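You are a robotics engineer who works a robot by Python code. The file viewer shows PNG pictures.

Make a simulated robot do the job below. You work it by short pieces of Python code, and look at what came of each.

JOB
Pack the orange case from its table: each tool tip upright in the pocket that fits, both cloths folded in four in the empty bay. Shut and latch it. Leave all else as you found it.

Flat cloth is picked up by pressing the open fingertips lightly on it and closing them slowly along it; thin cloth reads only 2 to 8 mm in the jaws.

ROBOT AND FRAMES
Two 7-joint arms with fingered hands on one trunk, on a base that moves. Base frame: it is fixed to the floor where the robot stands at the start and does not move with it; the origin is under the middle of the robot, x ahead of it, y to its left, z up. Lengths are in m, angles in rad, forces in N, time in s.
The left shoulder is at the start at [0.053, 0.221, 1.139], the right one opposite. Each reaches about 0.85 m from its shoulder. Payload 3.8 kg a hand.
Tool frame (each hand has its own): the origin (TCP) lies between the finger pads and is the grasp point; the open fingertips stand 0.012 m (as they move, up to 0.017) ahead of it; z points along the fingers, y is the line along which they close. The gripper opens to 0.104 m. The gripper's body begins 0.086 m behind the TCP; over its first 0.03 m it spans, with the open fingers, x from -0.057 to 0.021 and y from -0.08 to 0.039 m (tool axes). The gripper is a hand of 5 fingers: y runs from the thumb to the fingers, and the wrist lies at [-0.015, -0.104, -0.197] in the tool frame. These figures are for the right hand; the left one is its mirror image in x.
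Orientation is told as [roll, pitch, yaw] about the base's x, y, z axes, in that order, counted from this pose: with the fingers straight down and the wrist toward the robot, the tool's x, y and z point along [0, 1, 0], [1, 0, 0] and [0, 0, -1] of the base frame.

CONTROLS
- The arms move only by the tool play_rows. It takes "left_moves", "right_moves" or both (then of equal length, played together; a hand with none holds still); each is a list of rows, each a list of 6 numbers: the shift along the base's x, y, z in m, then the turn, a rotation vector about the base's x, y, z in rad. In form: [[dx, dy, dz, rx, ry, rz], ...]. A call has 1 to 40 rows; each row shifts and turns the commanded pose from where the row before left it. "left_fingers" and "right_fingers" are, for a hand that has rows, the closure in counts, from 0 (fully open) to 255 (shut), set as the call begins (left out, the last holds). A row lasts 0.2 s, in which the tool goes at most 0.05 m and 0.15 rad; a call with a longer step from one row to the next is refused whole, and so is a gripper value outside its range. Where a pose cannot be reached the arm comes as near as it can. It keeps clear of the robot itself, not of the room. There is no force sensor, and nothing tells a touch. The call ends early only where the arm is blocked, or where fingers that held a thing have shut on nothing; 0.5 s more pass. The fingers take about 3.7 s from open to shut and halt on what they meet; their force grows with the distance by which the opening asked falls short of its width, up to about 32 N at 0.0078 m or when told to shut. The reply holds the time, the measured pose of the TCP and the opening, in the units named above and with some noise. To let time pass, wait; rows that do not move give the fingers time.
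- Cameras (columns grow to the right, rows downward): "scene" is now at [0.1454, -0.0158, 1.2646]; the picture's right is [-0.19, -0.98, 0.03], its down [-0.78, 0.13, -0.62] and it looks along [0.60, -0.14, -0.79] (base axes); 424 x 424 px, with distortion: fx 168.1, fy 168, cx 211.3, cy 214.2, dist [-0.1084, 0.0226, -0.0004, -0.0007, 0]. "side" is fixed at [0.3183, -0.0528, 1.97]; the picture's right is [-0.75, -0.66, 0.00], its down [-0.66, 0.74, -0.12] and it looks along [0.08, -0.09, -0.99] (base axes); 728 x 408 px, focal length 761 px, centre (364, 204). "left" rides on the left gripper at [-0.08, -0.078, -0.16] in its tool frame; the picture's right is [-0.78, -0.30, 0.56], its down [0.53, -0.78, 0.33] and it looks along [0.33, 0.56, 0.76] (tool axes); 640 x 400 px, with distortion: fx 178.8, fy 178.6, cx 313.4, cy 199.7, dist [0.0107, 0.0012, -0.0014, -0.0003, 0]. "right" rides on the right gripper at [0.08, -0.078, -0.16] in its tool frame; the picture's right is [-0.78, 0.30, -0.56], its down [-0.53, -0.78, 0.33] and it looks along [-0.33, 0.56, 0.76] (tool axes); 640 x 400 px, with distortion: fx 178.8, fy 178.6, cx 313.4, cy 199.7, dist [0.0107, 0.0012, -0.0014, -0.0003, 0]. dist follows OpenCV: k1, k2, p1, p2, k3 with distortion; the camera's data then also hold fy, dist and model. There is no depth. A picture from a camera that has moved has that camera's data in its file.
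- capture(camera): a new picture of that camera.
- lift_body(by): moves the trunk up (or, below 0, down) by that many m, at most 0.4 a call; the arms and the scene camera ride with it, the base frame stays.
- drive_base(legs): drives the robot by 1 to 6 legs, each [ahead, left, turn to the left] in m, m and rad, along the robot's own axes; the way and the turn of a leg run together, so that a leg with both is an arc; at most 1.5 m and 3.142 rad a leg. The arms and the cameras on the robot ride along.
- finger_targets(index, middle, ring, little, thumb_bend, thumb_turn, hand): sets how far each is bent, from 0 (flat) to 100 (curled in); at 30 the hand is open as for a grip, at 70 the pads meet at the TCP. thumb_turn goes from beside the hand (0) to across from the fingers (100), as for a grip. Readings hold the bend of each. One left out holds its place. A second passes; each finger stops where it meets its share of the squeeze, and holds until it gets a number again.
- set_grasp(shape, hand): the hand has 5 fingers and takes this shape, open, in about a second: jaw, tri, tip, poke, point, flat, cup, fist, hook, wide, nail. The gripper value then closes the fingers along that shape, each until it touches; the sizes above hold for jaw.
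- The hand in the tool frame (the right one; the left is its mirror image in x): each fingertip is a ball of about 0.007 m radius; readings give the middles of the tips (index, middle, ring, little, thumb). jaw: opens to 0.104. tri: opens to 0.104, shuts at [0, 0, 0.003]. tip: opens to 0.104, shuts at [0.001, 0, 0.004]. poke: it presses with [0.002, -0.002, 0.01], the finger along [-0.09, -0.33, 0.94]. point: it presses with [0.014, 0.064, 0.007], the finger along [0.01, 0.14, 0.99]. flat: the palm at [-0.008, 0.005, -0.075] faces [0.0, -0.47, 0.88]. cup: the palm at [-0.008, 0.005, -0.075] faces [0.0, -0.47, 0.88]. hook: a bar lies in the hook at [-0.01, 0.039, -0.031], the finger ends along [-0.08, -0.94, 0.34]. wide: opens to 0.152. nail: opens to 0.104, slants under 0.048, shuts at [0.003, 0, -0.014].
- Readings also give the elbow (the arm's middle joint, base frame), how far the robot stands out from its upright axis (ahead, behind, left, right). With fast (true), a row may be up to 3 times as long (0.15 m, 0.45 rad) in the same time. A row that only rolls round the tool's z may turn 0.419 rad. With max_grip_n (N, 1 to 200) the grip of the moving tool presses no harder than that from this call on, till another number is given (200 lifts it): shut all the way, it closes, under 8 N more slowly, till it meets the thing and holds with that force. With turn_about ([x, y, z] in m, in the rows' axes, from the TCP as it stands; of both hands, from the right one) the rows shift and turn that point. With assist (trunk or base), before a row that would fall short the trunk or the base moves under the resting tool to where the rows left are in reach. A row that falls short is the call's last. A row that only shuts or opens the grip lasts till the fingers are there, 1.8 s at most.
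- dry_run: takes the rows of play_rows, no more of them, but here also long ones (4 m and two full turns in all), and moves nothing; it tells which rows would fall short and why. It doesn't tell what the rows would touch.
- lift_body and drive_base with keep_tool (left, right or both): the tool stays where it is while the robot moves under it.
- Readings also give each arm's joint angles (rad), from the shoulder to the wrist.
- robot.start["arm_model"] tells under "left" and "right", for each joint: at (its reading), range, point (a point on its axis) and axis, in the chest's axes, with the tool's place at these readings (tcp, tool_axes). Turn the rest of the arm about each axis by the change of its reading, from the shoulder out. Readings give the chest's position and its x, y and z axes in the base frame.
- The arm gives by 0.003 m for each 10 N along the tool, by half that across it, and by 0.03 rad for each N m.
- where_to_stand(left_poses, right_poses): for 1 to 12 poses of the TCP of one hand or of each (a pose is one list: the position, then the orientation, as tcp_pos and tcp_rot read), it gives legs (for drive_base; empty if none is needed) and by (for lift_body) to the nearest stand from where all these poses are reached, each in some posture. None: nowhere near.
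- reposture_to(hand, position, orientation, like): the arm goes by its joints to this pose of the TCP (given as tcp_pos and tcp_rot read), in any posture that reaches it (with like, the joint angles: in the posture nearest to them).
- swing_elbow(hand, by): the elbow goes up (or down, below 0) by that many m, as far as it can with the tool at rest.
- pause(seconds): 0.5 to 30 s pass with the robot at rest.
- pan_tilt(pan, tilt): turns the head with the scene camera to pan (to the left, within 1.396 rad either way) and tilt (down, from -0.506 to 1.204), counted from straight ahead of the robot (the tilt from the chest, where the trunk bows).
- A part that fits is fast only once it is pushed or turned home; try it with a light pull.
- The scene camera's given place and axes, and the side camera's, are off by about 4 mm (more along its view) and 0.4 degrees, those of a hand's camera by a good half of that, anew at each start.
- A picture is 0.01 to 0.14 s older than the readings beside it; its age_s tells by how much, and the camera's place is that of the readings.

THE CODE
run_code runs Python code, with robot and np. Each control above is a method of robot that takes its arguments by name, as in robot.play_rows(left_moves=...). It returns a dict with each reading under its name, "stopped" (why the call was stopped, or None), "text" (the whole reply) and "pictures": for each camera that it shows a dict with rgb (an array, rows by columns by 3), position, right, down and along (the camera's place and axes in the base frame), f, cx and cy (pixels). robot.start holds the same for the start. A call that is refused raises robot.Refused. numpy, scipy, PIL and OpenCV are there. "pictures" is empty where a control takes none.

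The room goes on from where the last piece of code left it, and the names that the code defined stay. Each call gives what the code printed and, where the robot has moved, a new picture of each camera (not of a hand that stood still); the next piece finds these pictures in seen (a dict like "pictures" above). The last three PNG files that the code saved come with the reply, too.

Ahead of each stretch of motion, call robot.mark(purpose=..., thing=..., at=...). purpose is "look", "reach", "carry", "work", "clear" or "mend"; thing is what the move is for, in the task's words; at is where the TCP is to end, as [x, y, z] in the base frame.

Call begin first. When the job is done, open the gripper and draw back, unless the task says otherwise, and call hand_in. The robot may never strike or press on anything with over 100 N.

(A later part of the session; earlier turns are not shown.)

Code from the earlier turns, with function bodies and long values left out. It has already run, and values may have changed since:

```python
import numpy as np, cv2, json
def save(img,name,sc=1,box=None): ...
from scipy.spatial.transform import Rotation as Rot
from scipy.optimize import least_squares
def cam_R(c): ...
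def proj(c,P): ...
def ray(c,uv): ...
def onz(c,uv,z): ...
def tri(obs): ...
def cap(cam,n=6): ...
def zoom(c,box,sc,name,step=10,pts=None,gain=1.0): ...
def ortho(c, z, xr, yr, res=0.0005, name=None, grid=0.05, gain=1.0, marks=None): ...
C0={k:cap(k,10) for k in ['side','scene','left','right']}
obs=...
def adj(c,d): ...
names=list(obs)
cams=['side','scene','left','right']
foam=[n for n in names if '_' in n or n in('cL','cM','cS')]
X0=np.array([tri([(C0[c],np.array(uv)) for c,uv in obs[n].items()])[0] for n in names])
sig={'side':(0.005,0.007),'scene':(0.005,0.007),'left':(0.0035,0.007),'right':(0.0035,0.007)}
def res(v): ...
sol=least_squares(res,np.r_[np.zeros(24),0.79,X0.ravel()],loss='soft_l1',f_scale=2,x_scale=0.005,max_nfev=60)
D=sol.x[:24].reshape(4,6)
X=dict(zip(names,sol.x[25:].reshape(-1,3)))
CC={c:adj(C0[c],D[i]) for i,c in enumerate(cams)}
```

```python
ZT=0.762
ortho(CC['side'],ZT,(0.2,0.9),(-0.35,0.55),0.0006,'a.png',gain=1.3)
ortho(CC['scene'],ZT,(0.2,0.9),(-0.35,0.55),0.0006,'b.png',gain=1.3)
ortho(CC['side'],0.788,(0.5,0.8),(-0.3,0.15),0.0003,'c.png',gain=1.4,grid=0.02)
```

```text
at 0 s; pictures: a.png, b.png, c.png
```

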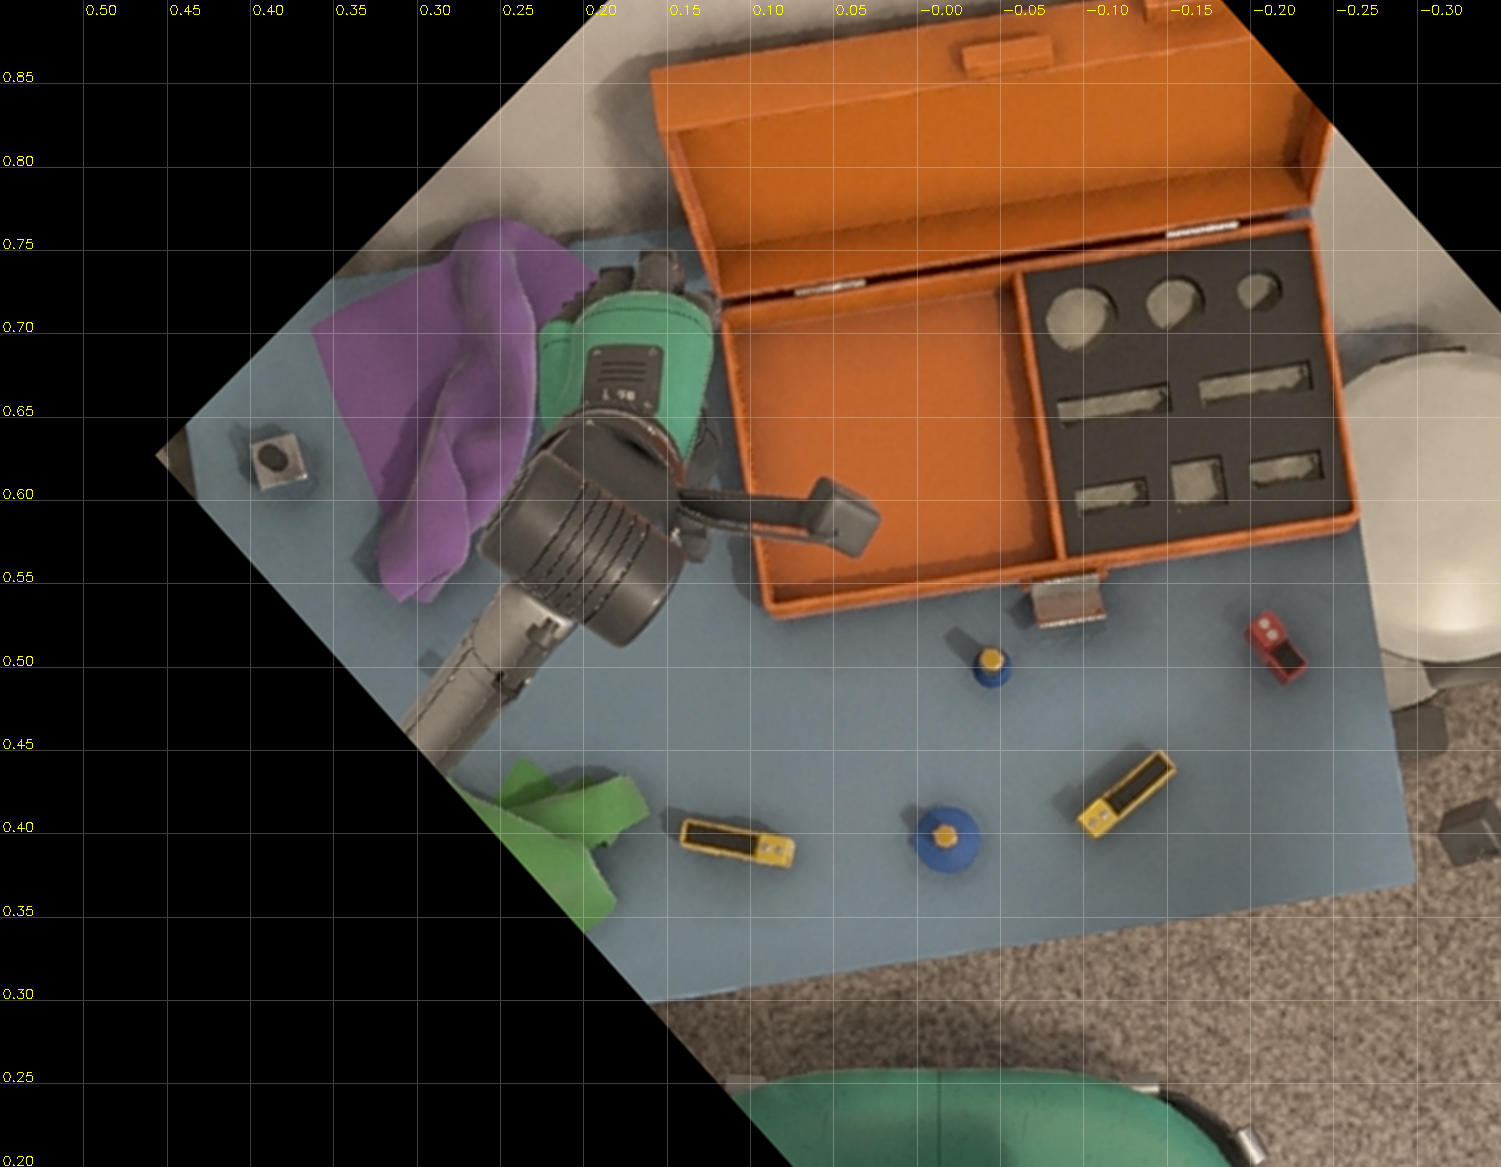

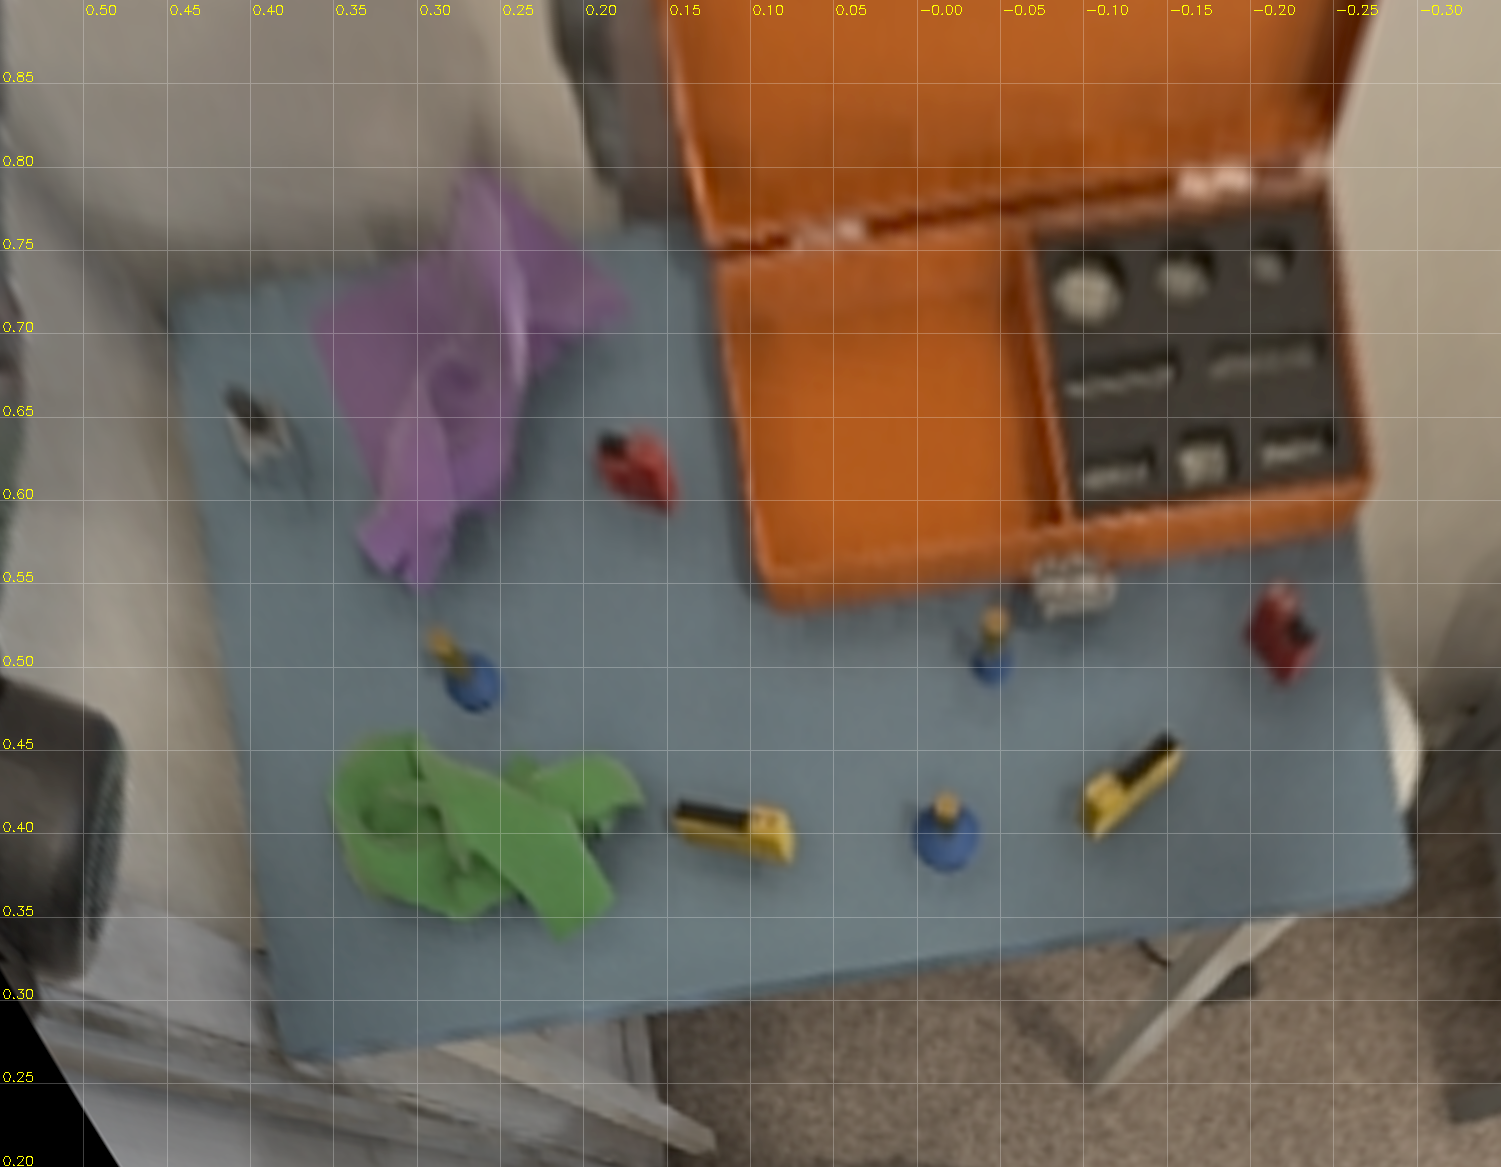

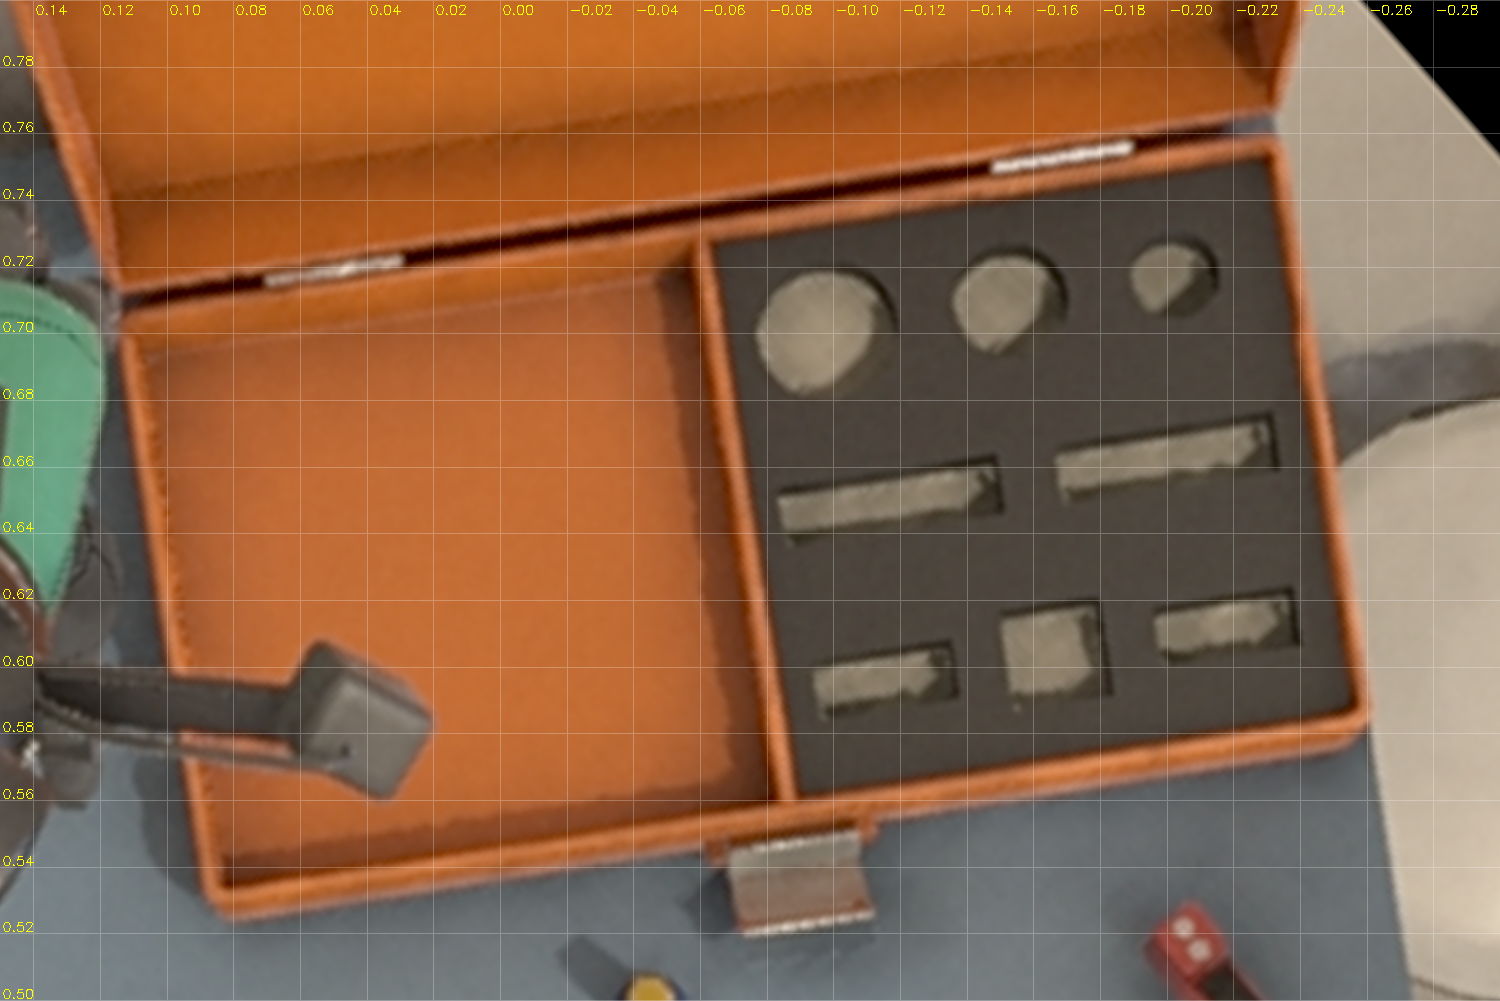

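```python
zoom(C0['scene'],(0,60,212,424),4,'a.png',gain=1.6,step=20)
zoom(C0['scene'],(212,60,424,424),4,'b.png',gain=1.6,step=20)
zoom(C0['left'],(0,0,640,400),2.5,'c.png',gain=1.4,step=20)
```

```text
at 0 s; pictures: a.png, b.png, c.png
```

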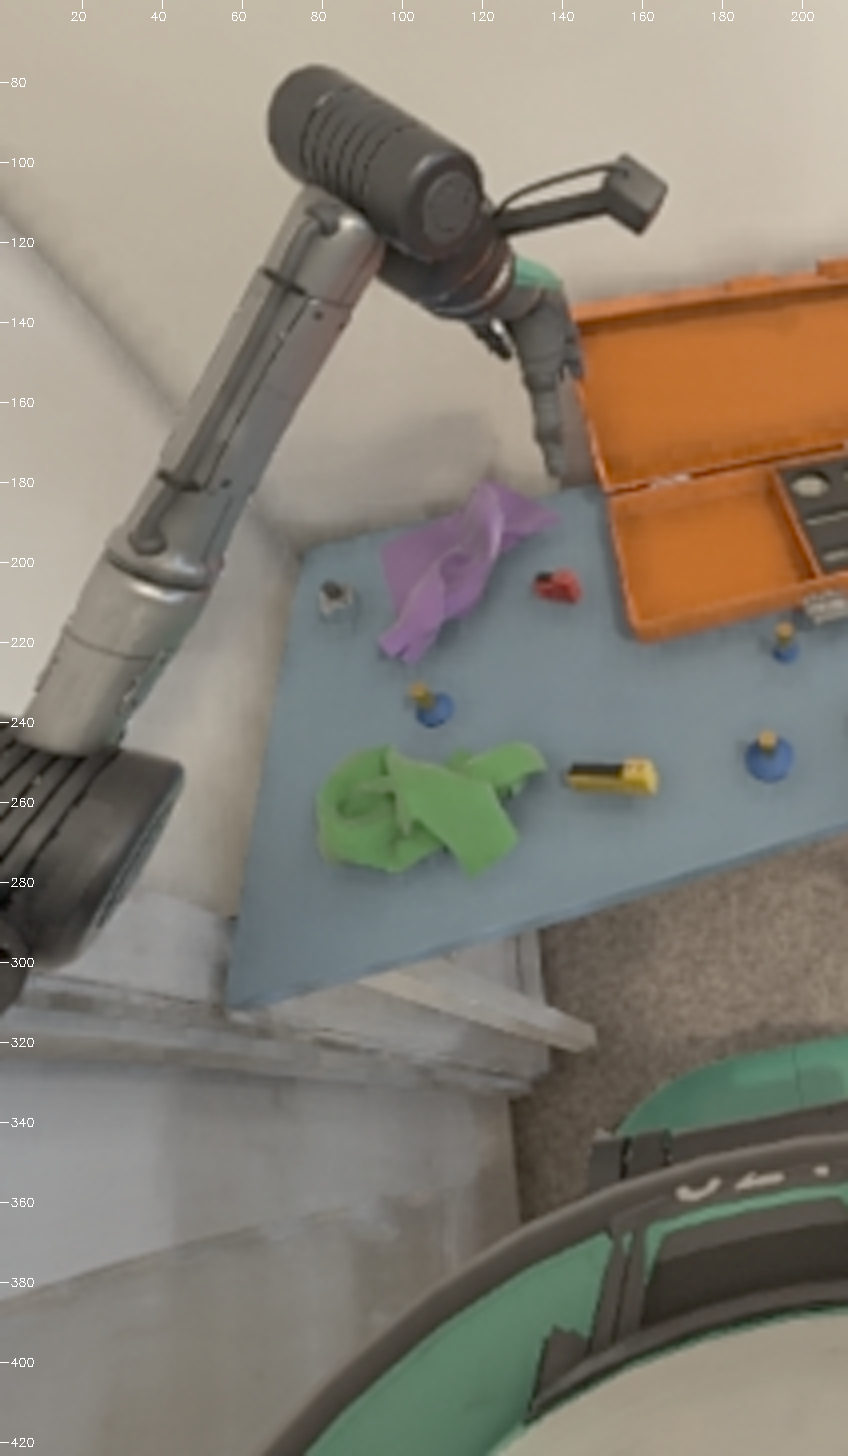

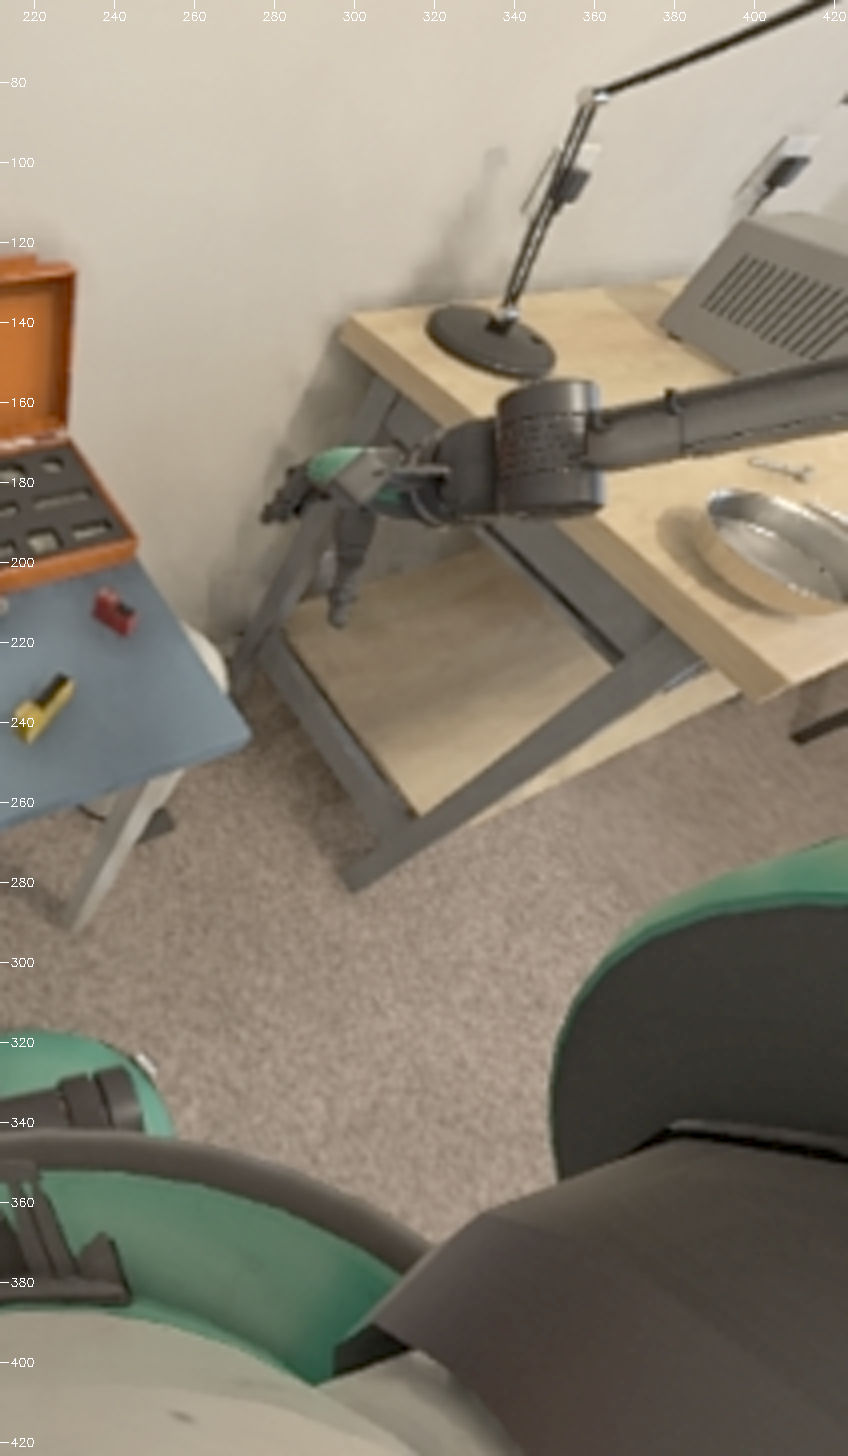

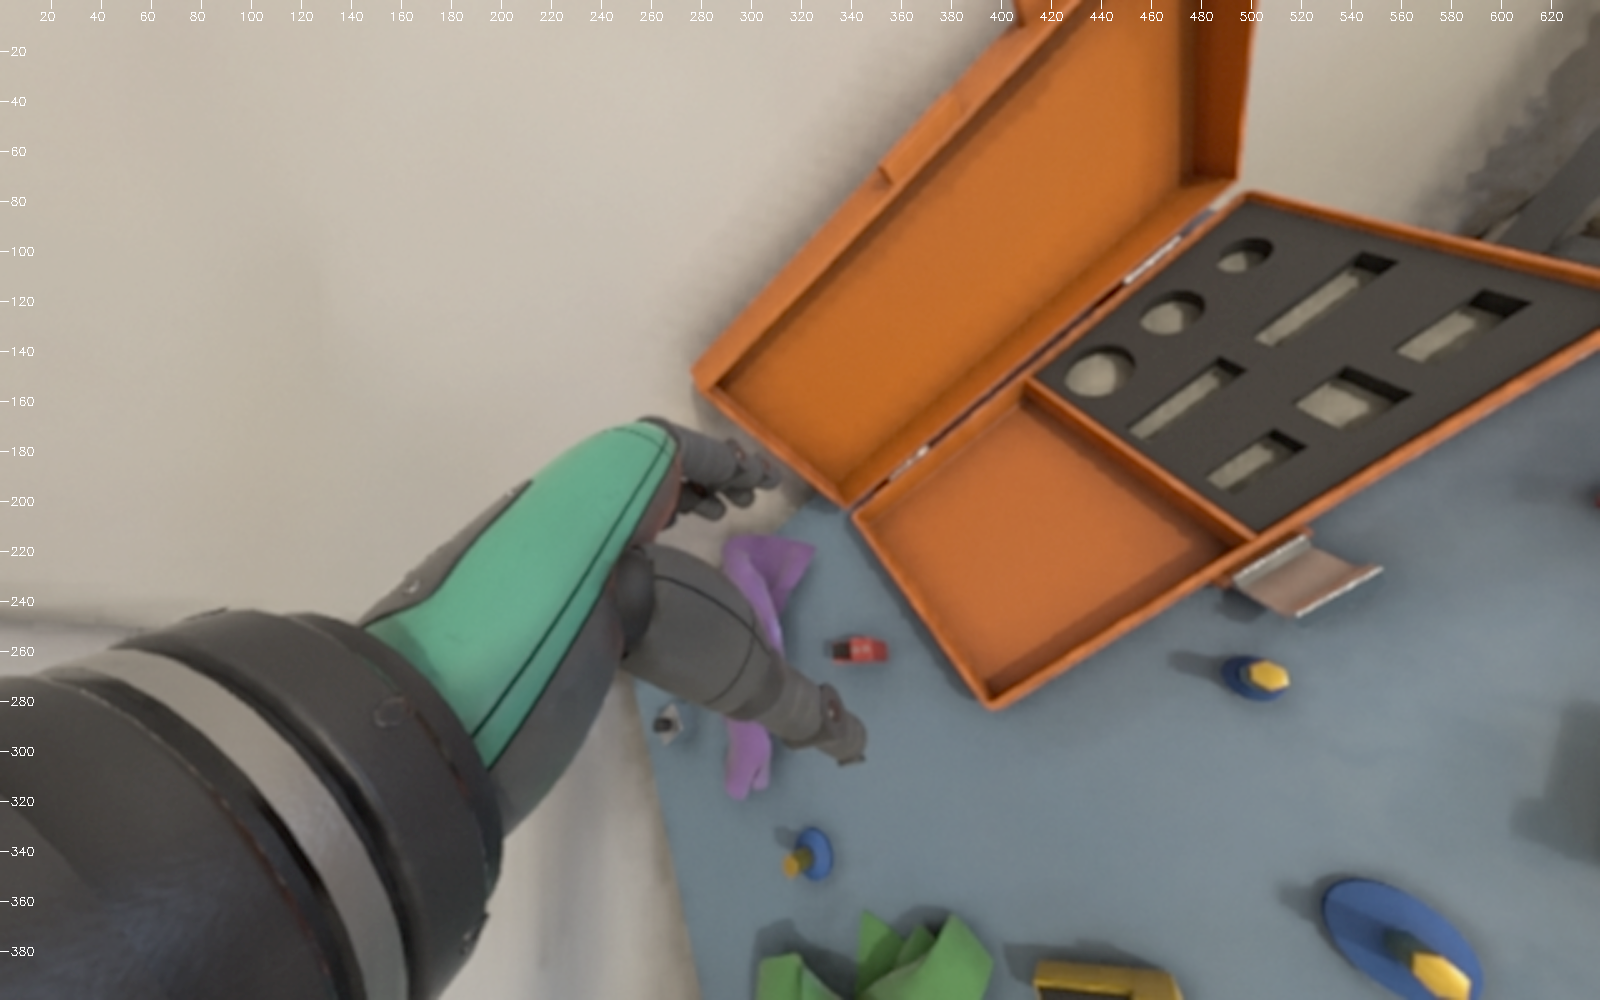

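```python
np.set_printoptions(suppress=True,precision=4,linewidth=150)
# room corner vertical line
for c,uv in [('scene',(0,113)),('scene',(40,162)),('scene',(72,195)),('left',(0,244)),('left',(40,249))]:
    v=ray(CC[c],uv)[0]; print(c,CC[c]['position'][:2],v[:2]/np.linalg.norm(v[:2]))
a=CC['scene']['position'][:2];va=ray(CC['scene'],(20,137))[0][:2];b=CC['left']['position'][:2];vb=ray(CC['left'],(20,246.5))[0][:2]
t=np.linalg.solve(np.c_[va,-vb],b-a);print('corner',a+t[0]*va)
print('floor pts',onz(CC['scene'],[(128,338),(130,362),(135,292),(137,322),(148,320),(230,290),(268,232),(300,282)],0))
print('table',onz(CC['scene'],[(75.5,196.5),(56,311),(274.3,242.8),(140,182)],0.761))
print('lid TL rim',tri([(CC['side'],np.array((47,181))),(CC['left'],np.array((279,155)))]))
print('lid TL back',tri([(CC['side'],np.array((29,168))),(CC['left'],np.array((276,148)))]))
print('lid TR',tri([(CC['scene'],np.array((230.3,128))),(CC['right'],np.array((335,0)))]))
print('case FL',tri([(CC['side'],np.array((111,208))),(CC['left'],np.array((340,205.5))),(CC['scene'],np.array((151.5,184.5)))]))
print('bench',onz(CC['scene'],[(299,138),(405,232)],0.9))
E1=np.array([np.cos(np.radians(9)),np.sin(np.radians(9)),0]);E2=np.array([-E1[1],E1[0],0])
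ortho(CC['scene'],0.0,(-0.4,1.2),(-1.0,1.0),0.002,'a.png',grid=0.1,gain=1.5)
zoom(C0['side'],(20,0,260,210),6,'b.png',gain=1.3)
zoom(C0['right'],(150,0,400,120),6,'c.png',gain=1.3)
```

```text
scene [ 0.1461 -0.0185] [0.7658 0.6431]
scene [ 0.1461 -0.0185] [0.7584 0.6518]
scene [ 0.1461 -0.0185] [0.7687 0.6396]
left [0.5122 0.0187] [0.4342 0.9008]
left [0.5122 0.0187] [0.4282 0.9037]
corner [0.733  0.4805]
floor pts [[ 0.2254  0.4632  0.    ]
 [ 0.0967  0.4446  0.    ]
 [ 0.509   0.4302  0.    ]
 [ 0.3107  0.4087  0.    ]
 [ 0.3124  0.3363  0.    ]
 [ 0.409  -0.2443  0.    ]
 [ 0.8278 -0.7102  0.    ]
 [ 0.3525 -0.7884  0.    ]]
table [[ 0.7245  0.4537  0.761 ]
 [ 0.268   0.3799  0.761 ]
 [ 0.3716 -0.2987  0.761 ]
 [ 0.7665  0.1752  0.761 ]]
lid TL rim (array([0.7332, 0.1173, 0.9769]), [array([ 0.2, -0.7]), array([-0.3,  0.5])])
lid TL back (array([0.7668, 0.1236, 0.9678]), [array([-0.1,  0.2]), array([ 0.1, -0.2])])
lid TR (array([ 0.8189, -0.2327,  0.9407]), [array([-1.5,  3.1]), array([ 8.1, -5.5])])
case FL (array([0.7065, 0.1145, 0.7901]), [array([-0.6,  0.1]), array([0.5, 0.2]), array([-0. , -0.1])])
bench [[ 0.8122 -0.5871  0.9   ]
 [ 0.2612 -0.6434  0.9   ]]
at 0 s; pictures: a.png, b.png, c.png
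```

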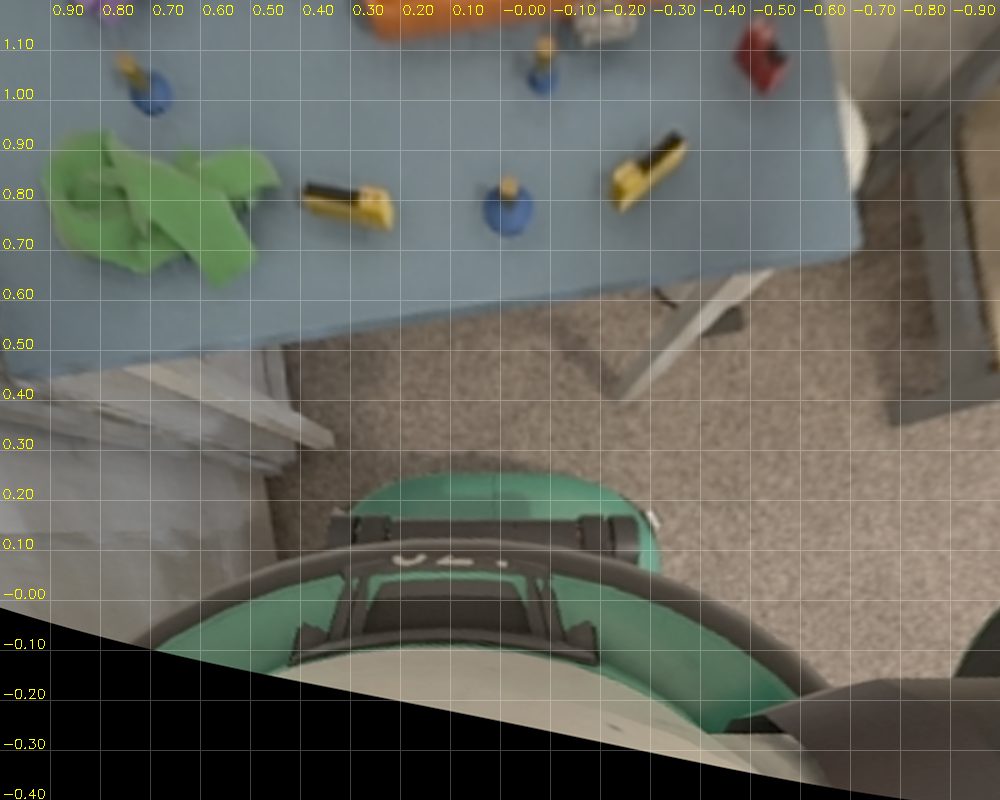

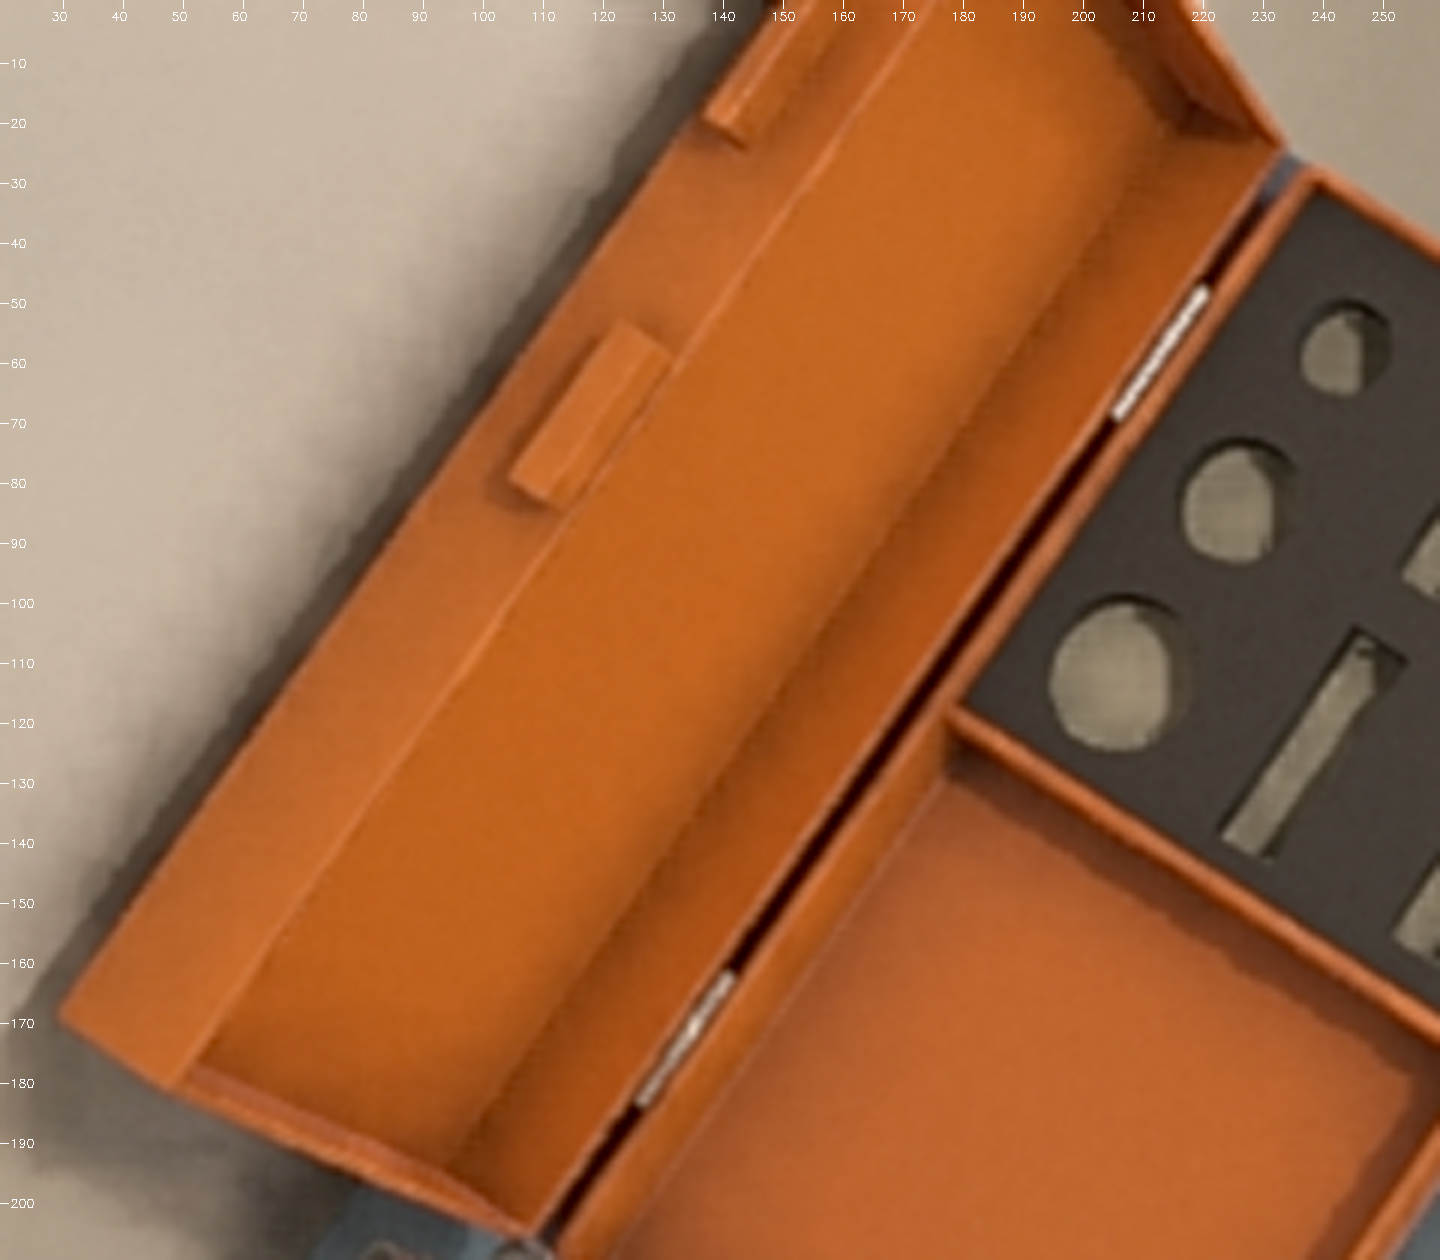

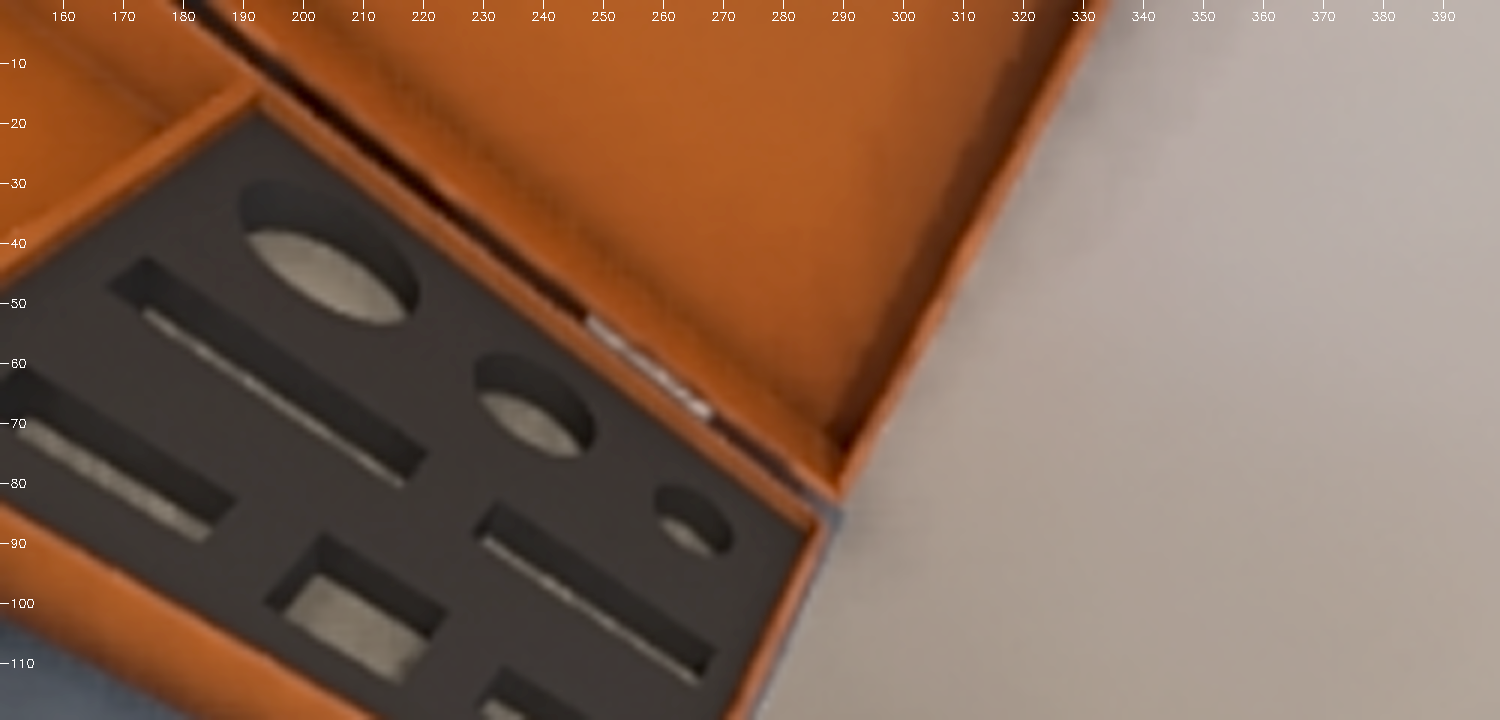

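```python
import os
print(os.cpu_count())
AM=robot.start['arm_model']
R0=np.array([[0,1,0],[1,0,0],[0,0,-1.]]).T
def rpy2R(r): return Rot.from_euler('xyz',r).as_matrix()@R0
def R2rpy(R): return Rot.from_matrix(R@R0.T).as_euler('xyz')
def rv(a): return cv2.Rodrigues(np.asarray(a,float))[0]
def fk_chest(h,q):
    m=AM[h]; R=np.eye(3); t=np.zeros(3); pts=[];axs=[]
    for i in range(7):
        p=np.array(m['point'][i]); a=np.array(m['axis'][i]); a=a/np.linalg.norm(a)
        pts.append(R@p+t); axs.append(R@a)
        Ri=rv(a*(q[i]-m['at'][i])); t=R@(p-Ri@p)+t; R=R@Ri
    return R@np.array(m['tcp'])+t, R@np.array(m['tool_axes']).T, np.array(pts), np.array(axs)
def chest(st): return np.array(st['chest position']), np.array(st['chest axes']).T
def fk(h,q,ch):
    p,R,pts,axs=fk_chest(h,q); c,Rc=ch
    return Rc@p+c, Rc@R, pts@Rc.T+c, axs@Rc.T
def rotvec(R): return Rot.from_matrix(R).as_rotvec()
def ik(h,p,R,q0,ch,it=60):
    q=np.array(q0,float); rg=np.array(AM[h]['range'])
    for _ in range(it):
        pp,RR,pts,axs=fk(h,q,ch)
        e=np.r_[p-pp,0.3*rotvec(R@RR.T)]
        if np.linalg.norm(e)<1e-5: break
        J=np.r_[np.cross(axs,pp-pts).T,0.3*axs.T]
        w=np.ones(7)
        for k in range(3):
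            dq=w*((J*w).T@np.linalg.solve((J*w)@(J*w).T+1e-4*np.eye(6),e))
            bad=((q+dq<rg[:,0]+.02)|(q+dq>rg[:,1]-.02))&(w>0)
            if not bad.any(): break
            w[bad]=0
        dq*=min(1,0.2/(np.abs(dq).max()+1e-9)); q=q+dq
    pp,RR,pts,axs=fk(h,q,ch)
    return q,np.linalg.norm(p-pp),np.linalg.norm(rotvec(R@RR.T)),pts
ST=robot.start
for h in ['left','right']:
    p,R,pts,axs=fk(h,ST[h+'_joint angles'],chest(ST)); print(h,p,R2rpy(R),'\n',pts, '\n in tool',(pts[5:]-p)@R, axs[6]@R)
    print(np.linalg.norm(pts[3]-pts[1]),np.linalg.norm(pts[5]-pts[3]))
def UV(p): p=np.asarray(p); return np.array([p[...,0]*E1[0]+p[...,1]*E1[1],p[...,0]*E2[0]+p[...,1]*E2[1]]).T
def W(u,v,z): return u*E1+v*E2+np.array([0,0,z])
for n in foam: print(n,UV(X[n]))
print(robot.dry_run(left_moves=[[0.12,-0.255,-0.16,0,0,0]]))
print(robot.where_to_stand(left_poses=[[0.71,-0.153,0.81,0,0,-0.3],[0.617,0.3725,0.79,0,0,0],[0.392,0.107,0.78,0,0,-0.12]],right_poses=[[0.7175,-0.2,0.81,0,0,0.15],[0.51,-0.212,0.785,0,0,-0.91]]))
```

```text
2
left [0.5887 0.101  0.974 ] [ 0.0078 -0.0005  0.004 ] 
 [[0.053  0.152  1.1389]
 [0.053  0.221  1.1389]
 [0.1187 0.254  1.0912]
 [0.2911 0.3141 0.9948]
 [0.37   0.2555 1.0421]
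 [0.4841 0.114  1.1714]
 [0.5172 0.1145 1.1274]] 
 in tool [[ 0.015  -0.1044 -0.1973]
 [ 0.015  -0.0714 -0.1534]] [-0.     -0.6018 -0.7986]
0.2934641773534217 0.3293367414784875
right [ 0.4692 -0.3559  0.8707] [ 0.0022 -0.0093  0.0025] 
 [[ 0.053  -0.1522  1.1388]
 [ 0.053  -0.2212  1.1388]
 [ 0.0721 -0.289   1.191 ]
 [ 0.1424 -0.4509  1.2983]
 [ 0.2261 -0.4401  1.2291]
 [ 0.3631 -0.3716  1.067 ]
 [ 0.3965 -0.3714  1.0233]] 
 in tool [[-0.0151 -0.1044 -0.1973]
 [-0.015  -0.0713 -0.1533]] [-0.      0.6018  0.7987]
0.2935601536115945 0.3293478100466514
LR_fr [ 0.6316 -0.3343]
LR_nr [ 0.6145 -0.3339]
LR_fl [ 0.6295 -0.2687]
LR_nl [ 0.614  -0.2682]
LL_fr [ 0.632  -0.2506]
LL_nr [ 0.6149 -0.2504]
LL_fl [ 0.6308 -0.1847]
RR_fr [ 0.5787 -0.3324]
RR_nr [ 0.5615 -0.3321]
RR_fl [ 0.5783 -0.2908]
SQ_fr [ 0.5848 -0.2746]
SQ_nr [ 0.5556 -0.2746]
SQ_fl [ 0.5843 -0.2447]
SQ_nl [ 0.5555 -0.2444]
RL_fr [ 0.5793 -0.2287]
RL_nr [ 0.5619 -0.2289]
RL_fl [ 0.578  -0.1865]
cL [ 0.6764 -0.2067]
cM [ 0.677  -0.2624]
cS [ 0.6769 -0.3123]
{'stopped': None, 'text': 'left hand would fall short: row 1 (row 1: joint 2 at its end (1 is at the shoulder); short by 0.061 m and 0.0 rad; the last pose is in reach with the trunk moved by -0.15 m; with assist the robot looks for a place from which the rows are in reach)\nleft fingertips at the last pose, as now bent (base frame): [[0.767, -0.159, 0.811], [0.768, -0.142, 0.81], [0.769, -0.125, 0.814], [0.766, -0.11, 0.833], [0.65, -0.154, 0.812]]', 'left hand would fall short': 'row 1 (row 1: joint 2 at its end (1 is at the shoulder); short by 0.061 m and 0.0 rad; the last pose is in reach with the trunk moved by -0.15 m; with assist the robot looks for a place from which the rows are in reach)', 'left fingertips at the last pose, as now bent (base frame)': [[0.767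, -0.159, 0.811], [0.768, -0.142, 0.81], [0.769, -0.125, 0.814], [0.766, -0.11, 0.833], [0.65, -0.154, 0.812]], 'pictures': {}}
{'stopped': None, 'text': 'legs: [[0.075, -0.15, 0.0], [0.0, 0.0, 0.262]]\nby: 0.0', 'legs': [[0.075, -0.15, 0.0], [0.0, 0.0, 0.262]], 'by': 0.0, 'pictures': {}}
at 0 s; pictures: scene, side
```

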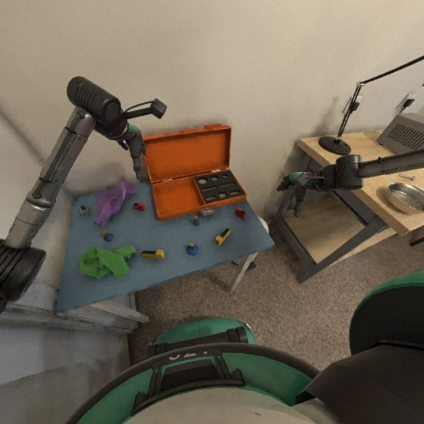

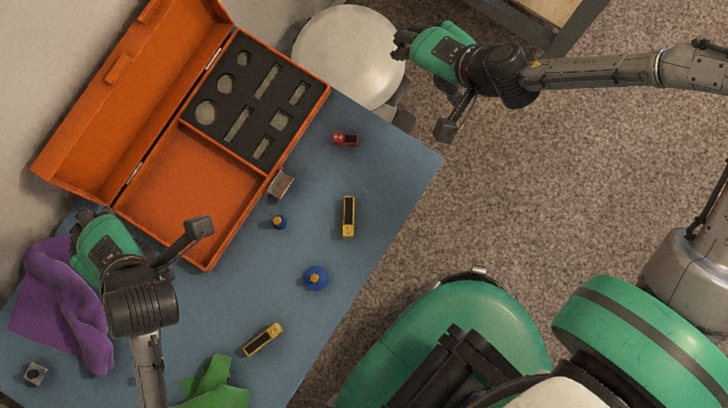

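```python
from scipy.ndimage import map_coordinates
def Rz(a): return rv([0,0,a])
def rect(l,w,cx=0,cy=0): return np.array([[cx-l/2,cy-w/2],[cx+l/2,cy-w/2],[cx+l/2,cy+w/2],[cx-l/2,cy+w/2]])
def ngon(r,n=32,cx=0,cy=0,a0=0): a=a0+np.arange(n)*2*np.pi/n; return np.c_[cx+r*np.cos(a),cy+r*np.sin(a)]
def poly_samples(poly,z,per):
    P=[];T=[]
    for i in range(len(poly)):
        a=poly[i];b=poly[(i+1)%len(poly)];n=per if np.isscalar(per) else per[i%len(per)]
        ts=[0.5] if n==1 else np.linspace(0.15,0.85,n)
        for t in ts: P.append([*(a+(b-a)*t),z]);T.append([*((b-a)/np.linalg.norm(b-a)),0])
    return np.array(P),np.array(T)
def edge_search(c,P,T,rng=2.5,log=True):
    img=c['rgb'].astype(float)
    uv=proj(c,P); t=proj(c,P+T*1e-4)-uv; t/=np.linalg.norm(t,axis=1,keepdims=True)+1e-12; n=np.c_[-t[:,1],t[:,0]]
    s=np.arange(-rng-0.6,rng+0.61,0.1)
    prof=0
    for o in (-0.7,0,0.7):
        q=uv[:,None,:]+s[None,:,None]*n[:,None,:]+o*t[:,None,:]
        prof=prof+cv2.remap(c['rgb'].astype(np.float32),q[...,0].astype(np.float32),q[...,1].astype(np.float32),cv2.INTER_CUBIC)/3
    g=np.linalg.norm(prof[:,12:]-prof[:,:-12],axis=2); s=s[6:-6]
    k=(g*np.exp(-0.5*(s/(rng*1.2))**2)).argmax(1)
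    # climb to true local max
    for _ in range(10):
        i=np.arange(len(k)); kp=np.minimum(k+1,len(s)-1); km=np.maximum(k-1,0)
        k=np.where(g[i,kp]>g[i,k],kp,np.where(g[i,km]>g[i,k],km,k))
    st=g[np.arange(len(k)),k]; ok=(k>0)&(k<len(s)-1)
    H,Wd=img.shape[:2]; ok&=(uv[:,0]>4)&(uv[:,0]<Wd-5)&(uv[:,1]>4)&(uv[:,1]<H-5)&(((P-c['position'])@c['along'])>0.02)
    return uv+s[k][:,None]*n,n,st*ok
def edge_fit(fn,x0,prior,rngs=(3,2,1.5,1.2),minst=5,verbose=False):
    # fn(x, first)-> list of (cam,P,T,vis)
    x=np.array(x0,float); x0=x.copy(); prior=np.array(prior,float)
    for rg in rngs:
        tg=[]
        for c,P,T,vis in fn(x,True):
            q,n,st=edge_search(c,P,T,rg); m=(st>minst)&vis
            tg.append((q[m],n[m],m,np.minimum(1,st[m]/15)))
        def r(x):
            out=[(x-x0)/prior]
            for (c,P,T,_),(q,n,m,w) in zip(fn(x,False),tg):
                if m.any(): out.append(w*((proj(c,P[m])-q)*n).sum(1)/0.35)
            return np.concatenate(out)
        so=least_squares(r,x,loss='cauchy',f_scale=1.5,x_scale=prior,max_nfev=30); x=so.x
    rr=so.fun[len(x):]*0.35
    try: sd=np.sqrt(np.diag(np.linalg.inv(so.jac.T@so.jac)))
    except: sd=None
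    return x,dict(n=[int(t[2].sum()) for t in tg],mad=float(np.median(np.abs(rr))),sd=sd)
ZF=0.7881
PK0={'RR':(0.570,-0.3115,0.0172,0.042),'RL':(0.570,-0.2075,0.0172,0.042),'SQ':(0.570,-0.2596,0.0295,0.0298),'LR':(0.623,-0.301,0.017,0.066),'LL':(0.623,-0.2175,0.017,0.066),'cL':(0.6765,-0.2067,0.042,0),'cM':(0.677,-0.2624,0.034,0),'cS':(0.677,-0.3123,0.026,0)}
def pk_samples(p,z=None):
    u,v,a,b=p; z=ZF if z is None else z
    if b<0.005: P,T=poly_samples(ngon(a/2,28,u,v),z,1)
    else: P,T=poly_samples(rect(a,b,u,v),z,[max(3,int(a/0.004)),max(3,int(b/0.004))] if False else ([4,12] if b>0.05 else [4,8] if b>0.035 else [6,6]))
    R=Rz(np.radians(9)); return P@R.T,T@R.T
PK={}
for k,p in PK0.items():
    def fn(x,first):
        P,T=pk_samples((x[0],x[1],x[2],x[3] if p[3]>0 else 0)); return [(CC[c],P,T,np.ones(len(P),bool)) for c in ['side','left','right']]
    x,inf=edge_fit(fn,p,[.003]*4,rngs=(1.5,1.2,1.0)); PK[k]=x; print(k,x,inf)
pts=np.concatenate([pk_samples(x if PK0[k][3]>0 else (*x[:3],0))[0] for k,x in PK.items()])
zoom(CC['side'],(180,35,320,170),8,'a.png',gain=1.6,pts=proj(CC['side'],pts));
zoom(CC['right'],(135,20,285,145),8,'b.png',gain=1.6,pts=proj(CC['right'],pts));
```

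```text
RR [ 0.5694 -0.3111  0.016   0.0421] {'n': [23, 20, 22], 'mad': 0.18055451919680465, 'sd': array([0.0001, 0.0001, 0.0002, 0.0002])}
RL [ 0.5695 -0.2076  0.0162  0.0423] {'n': [20, 20, 21], 'mad': 0.14254418618902412, 'sd': array([0.0001, 0.0001, 0.0002, 0.0002])}
SQ [ 0.5692 -0.2594  0.0281  0.0304] {'n': [21, 19, 21], 'mad': 0.13007276703699944, 'sd': array([0.0001, 0.0001, 0.0003, 0.0002])}
LR [ 0.6253 -0.3013  0.0142  0.0662] {'n': [27, 30, 32], 'mad': 0.06815443709949304, 'sd': array([0.0001, 0.0001, 0.0002, 0.0002])}
LL [ 0.6238 -0.2176  0.0108  0.0663] {'n': [29, 31, 20], 'mad': 0.19229433531573986, 'sd': array([0.0001, 0.0001, 0.0002, 0.0002])}
cL [ 0.6772 -0.2069  0.0422  0.    ] {'n': [21, 24, 26], 'mad': 0.1164626621119847, 'sd': array([0.0002, 0.0001, 0.0002, 0.003 ])}
cM [ 0.6772 -0.2626  0.0341  0.    ] {'n': [20, 26, 27], 'mad': 0.10854747825947261, 'sd': array([0.0001, 0.0001, 0.0002, 0.003 ])}
cS [ 0.6771 -0.3125  0.0258  0.    ] {'n': [26, 27, 27], 'mad': 0.10665842508449805, 'sd': array([0.0001, 0.0001, 0.0002, 0.003 ])}
at 0 s; pictures: a.png, b.png
```

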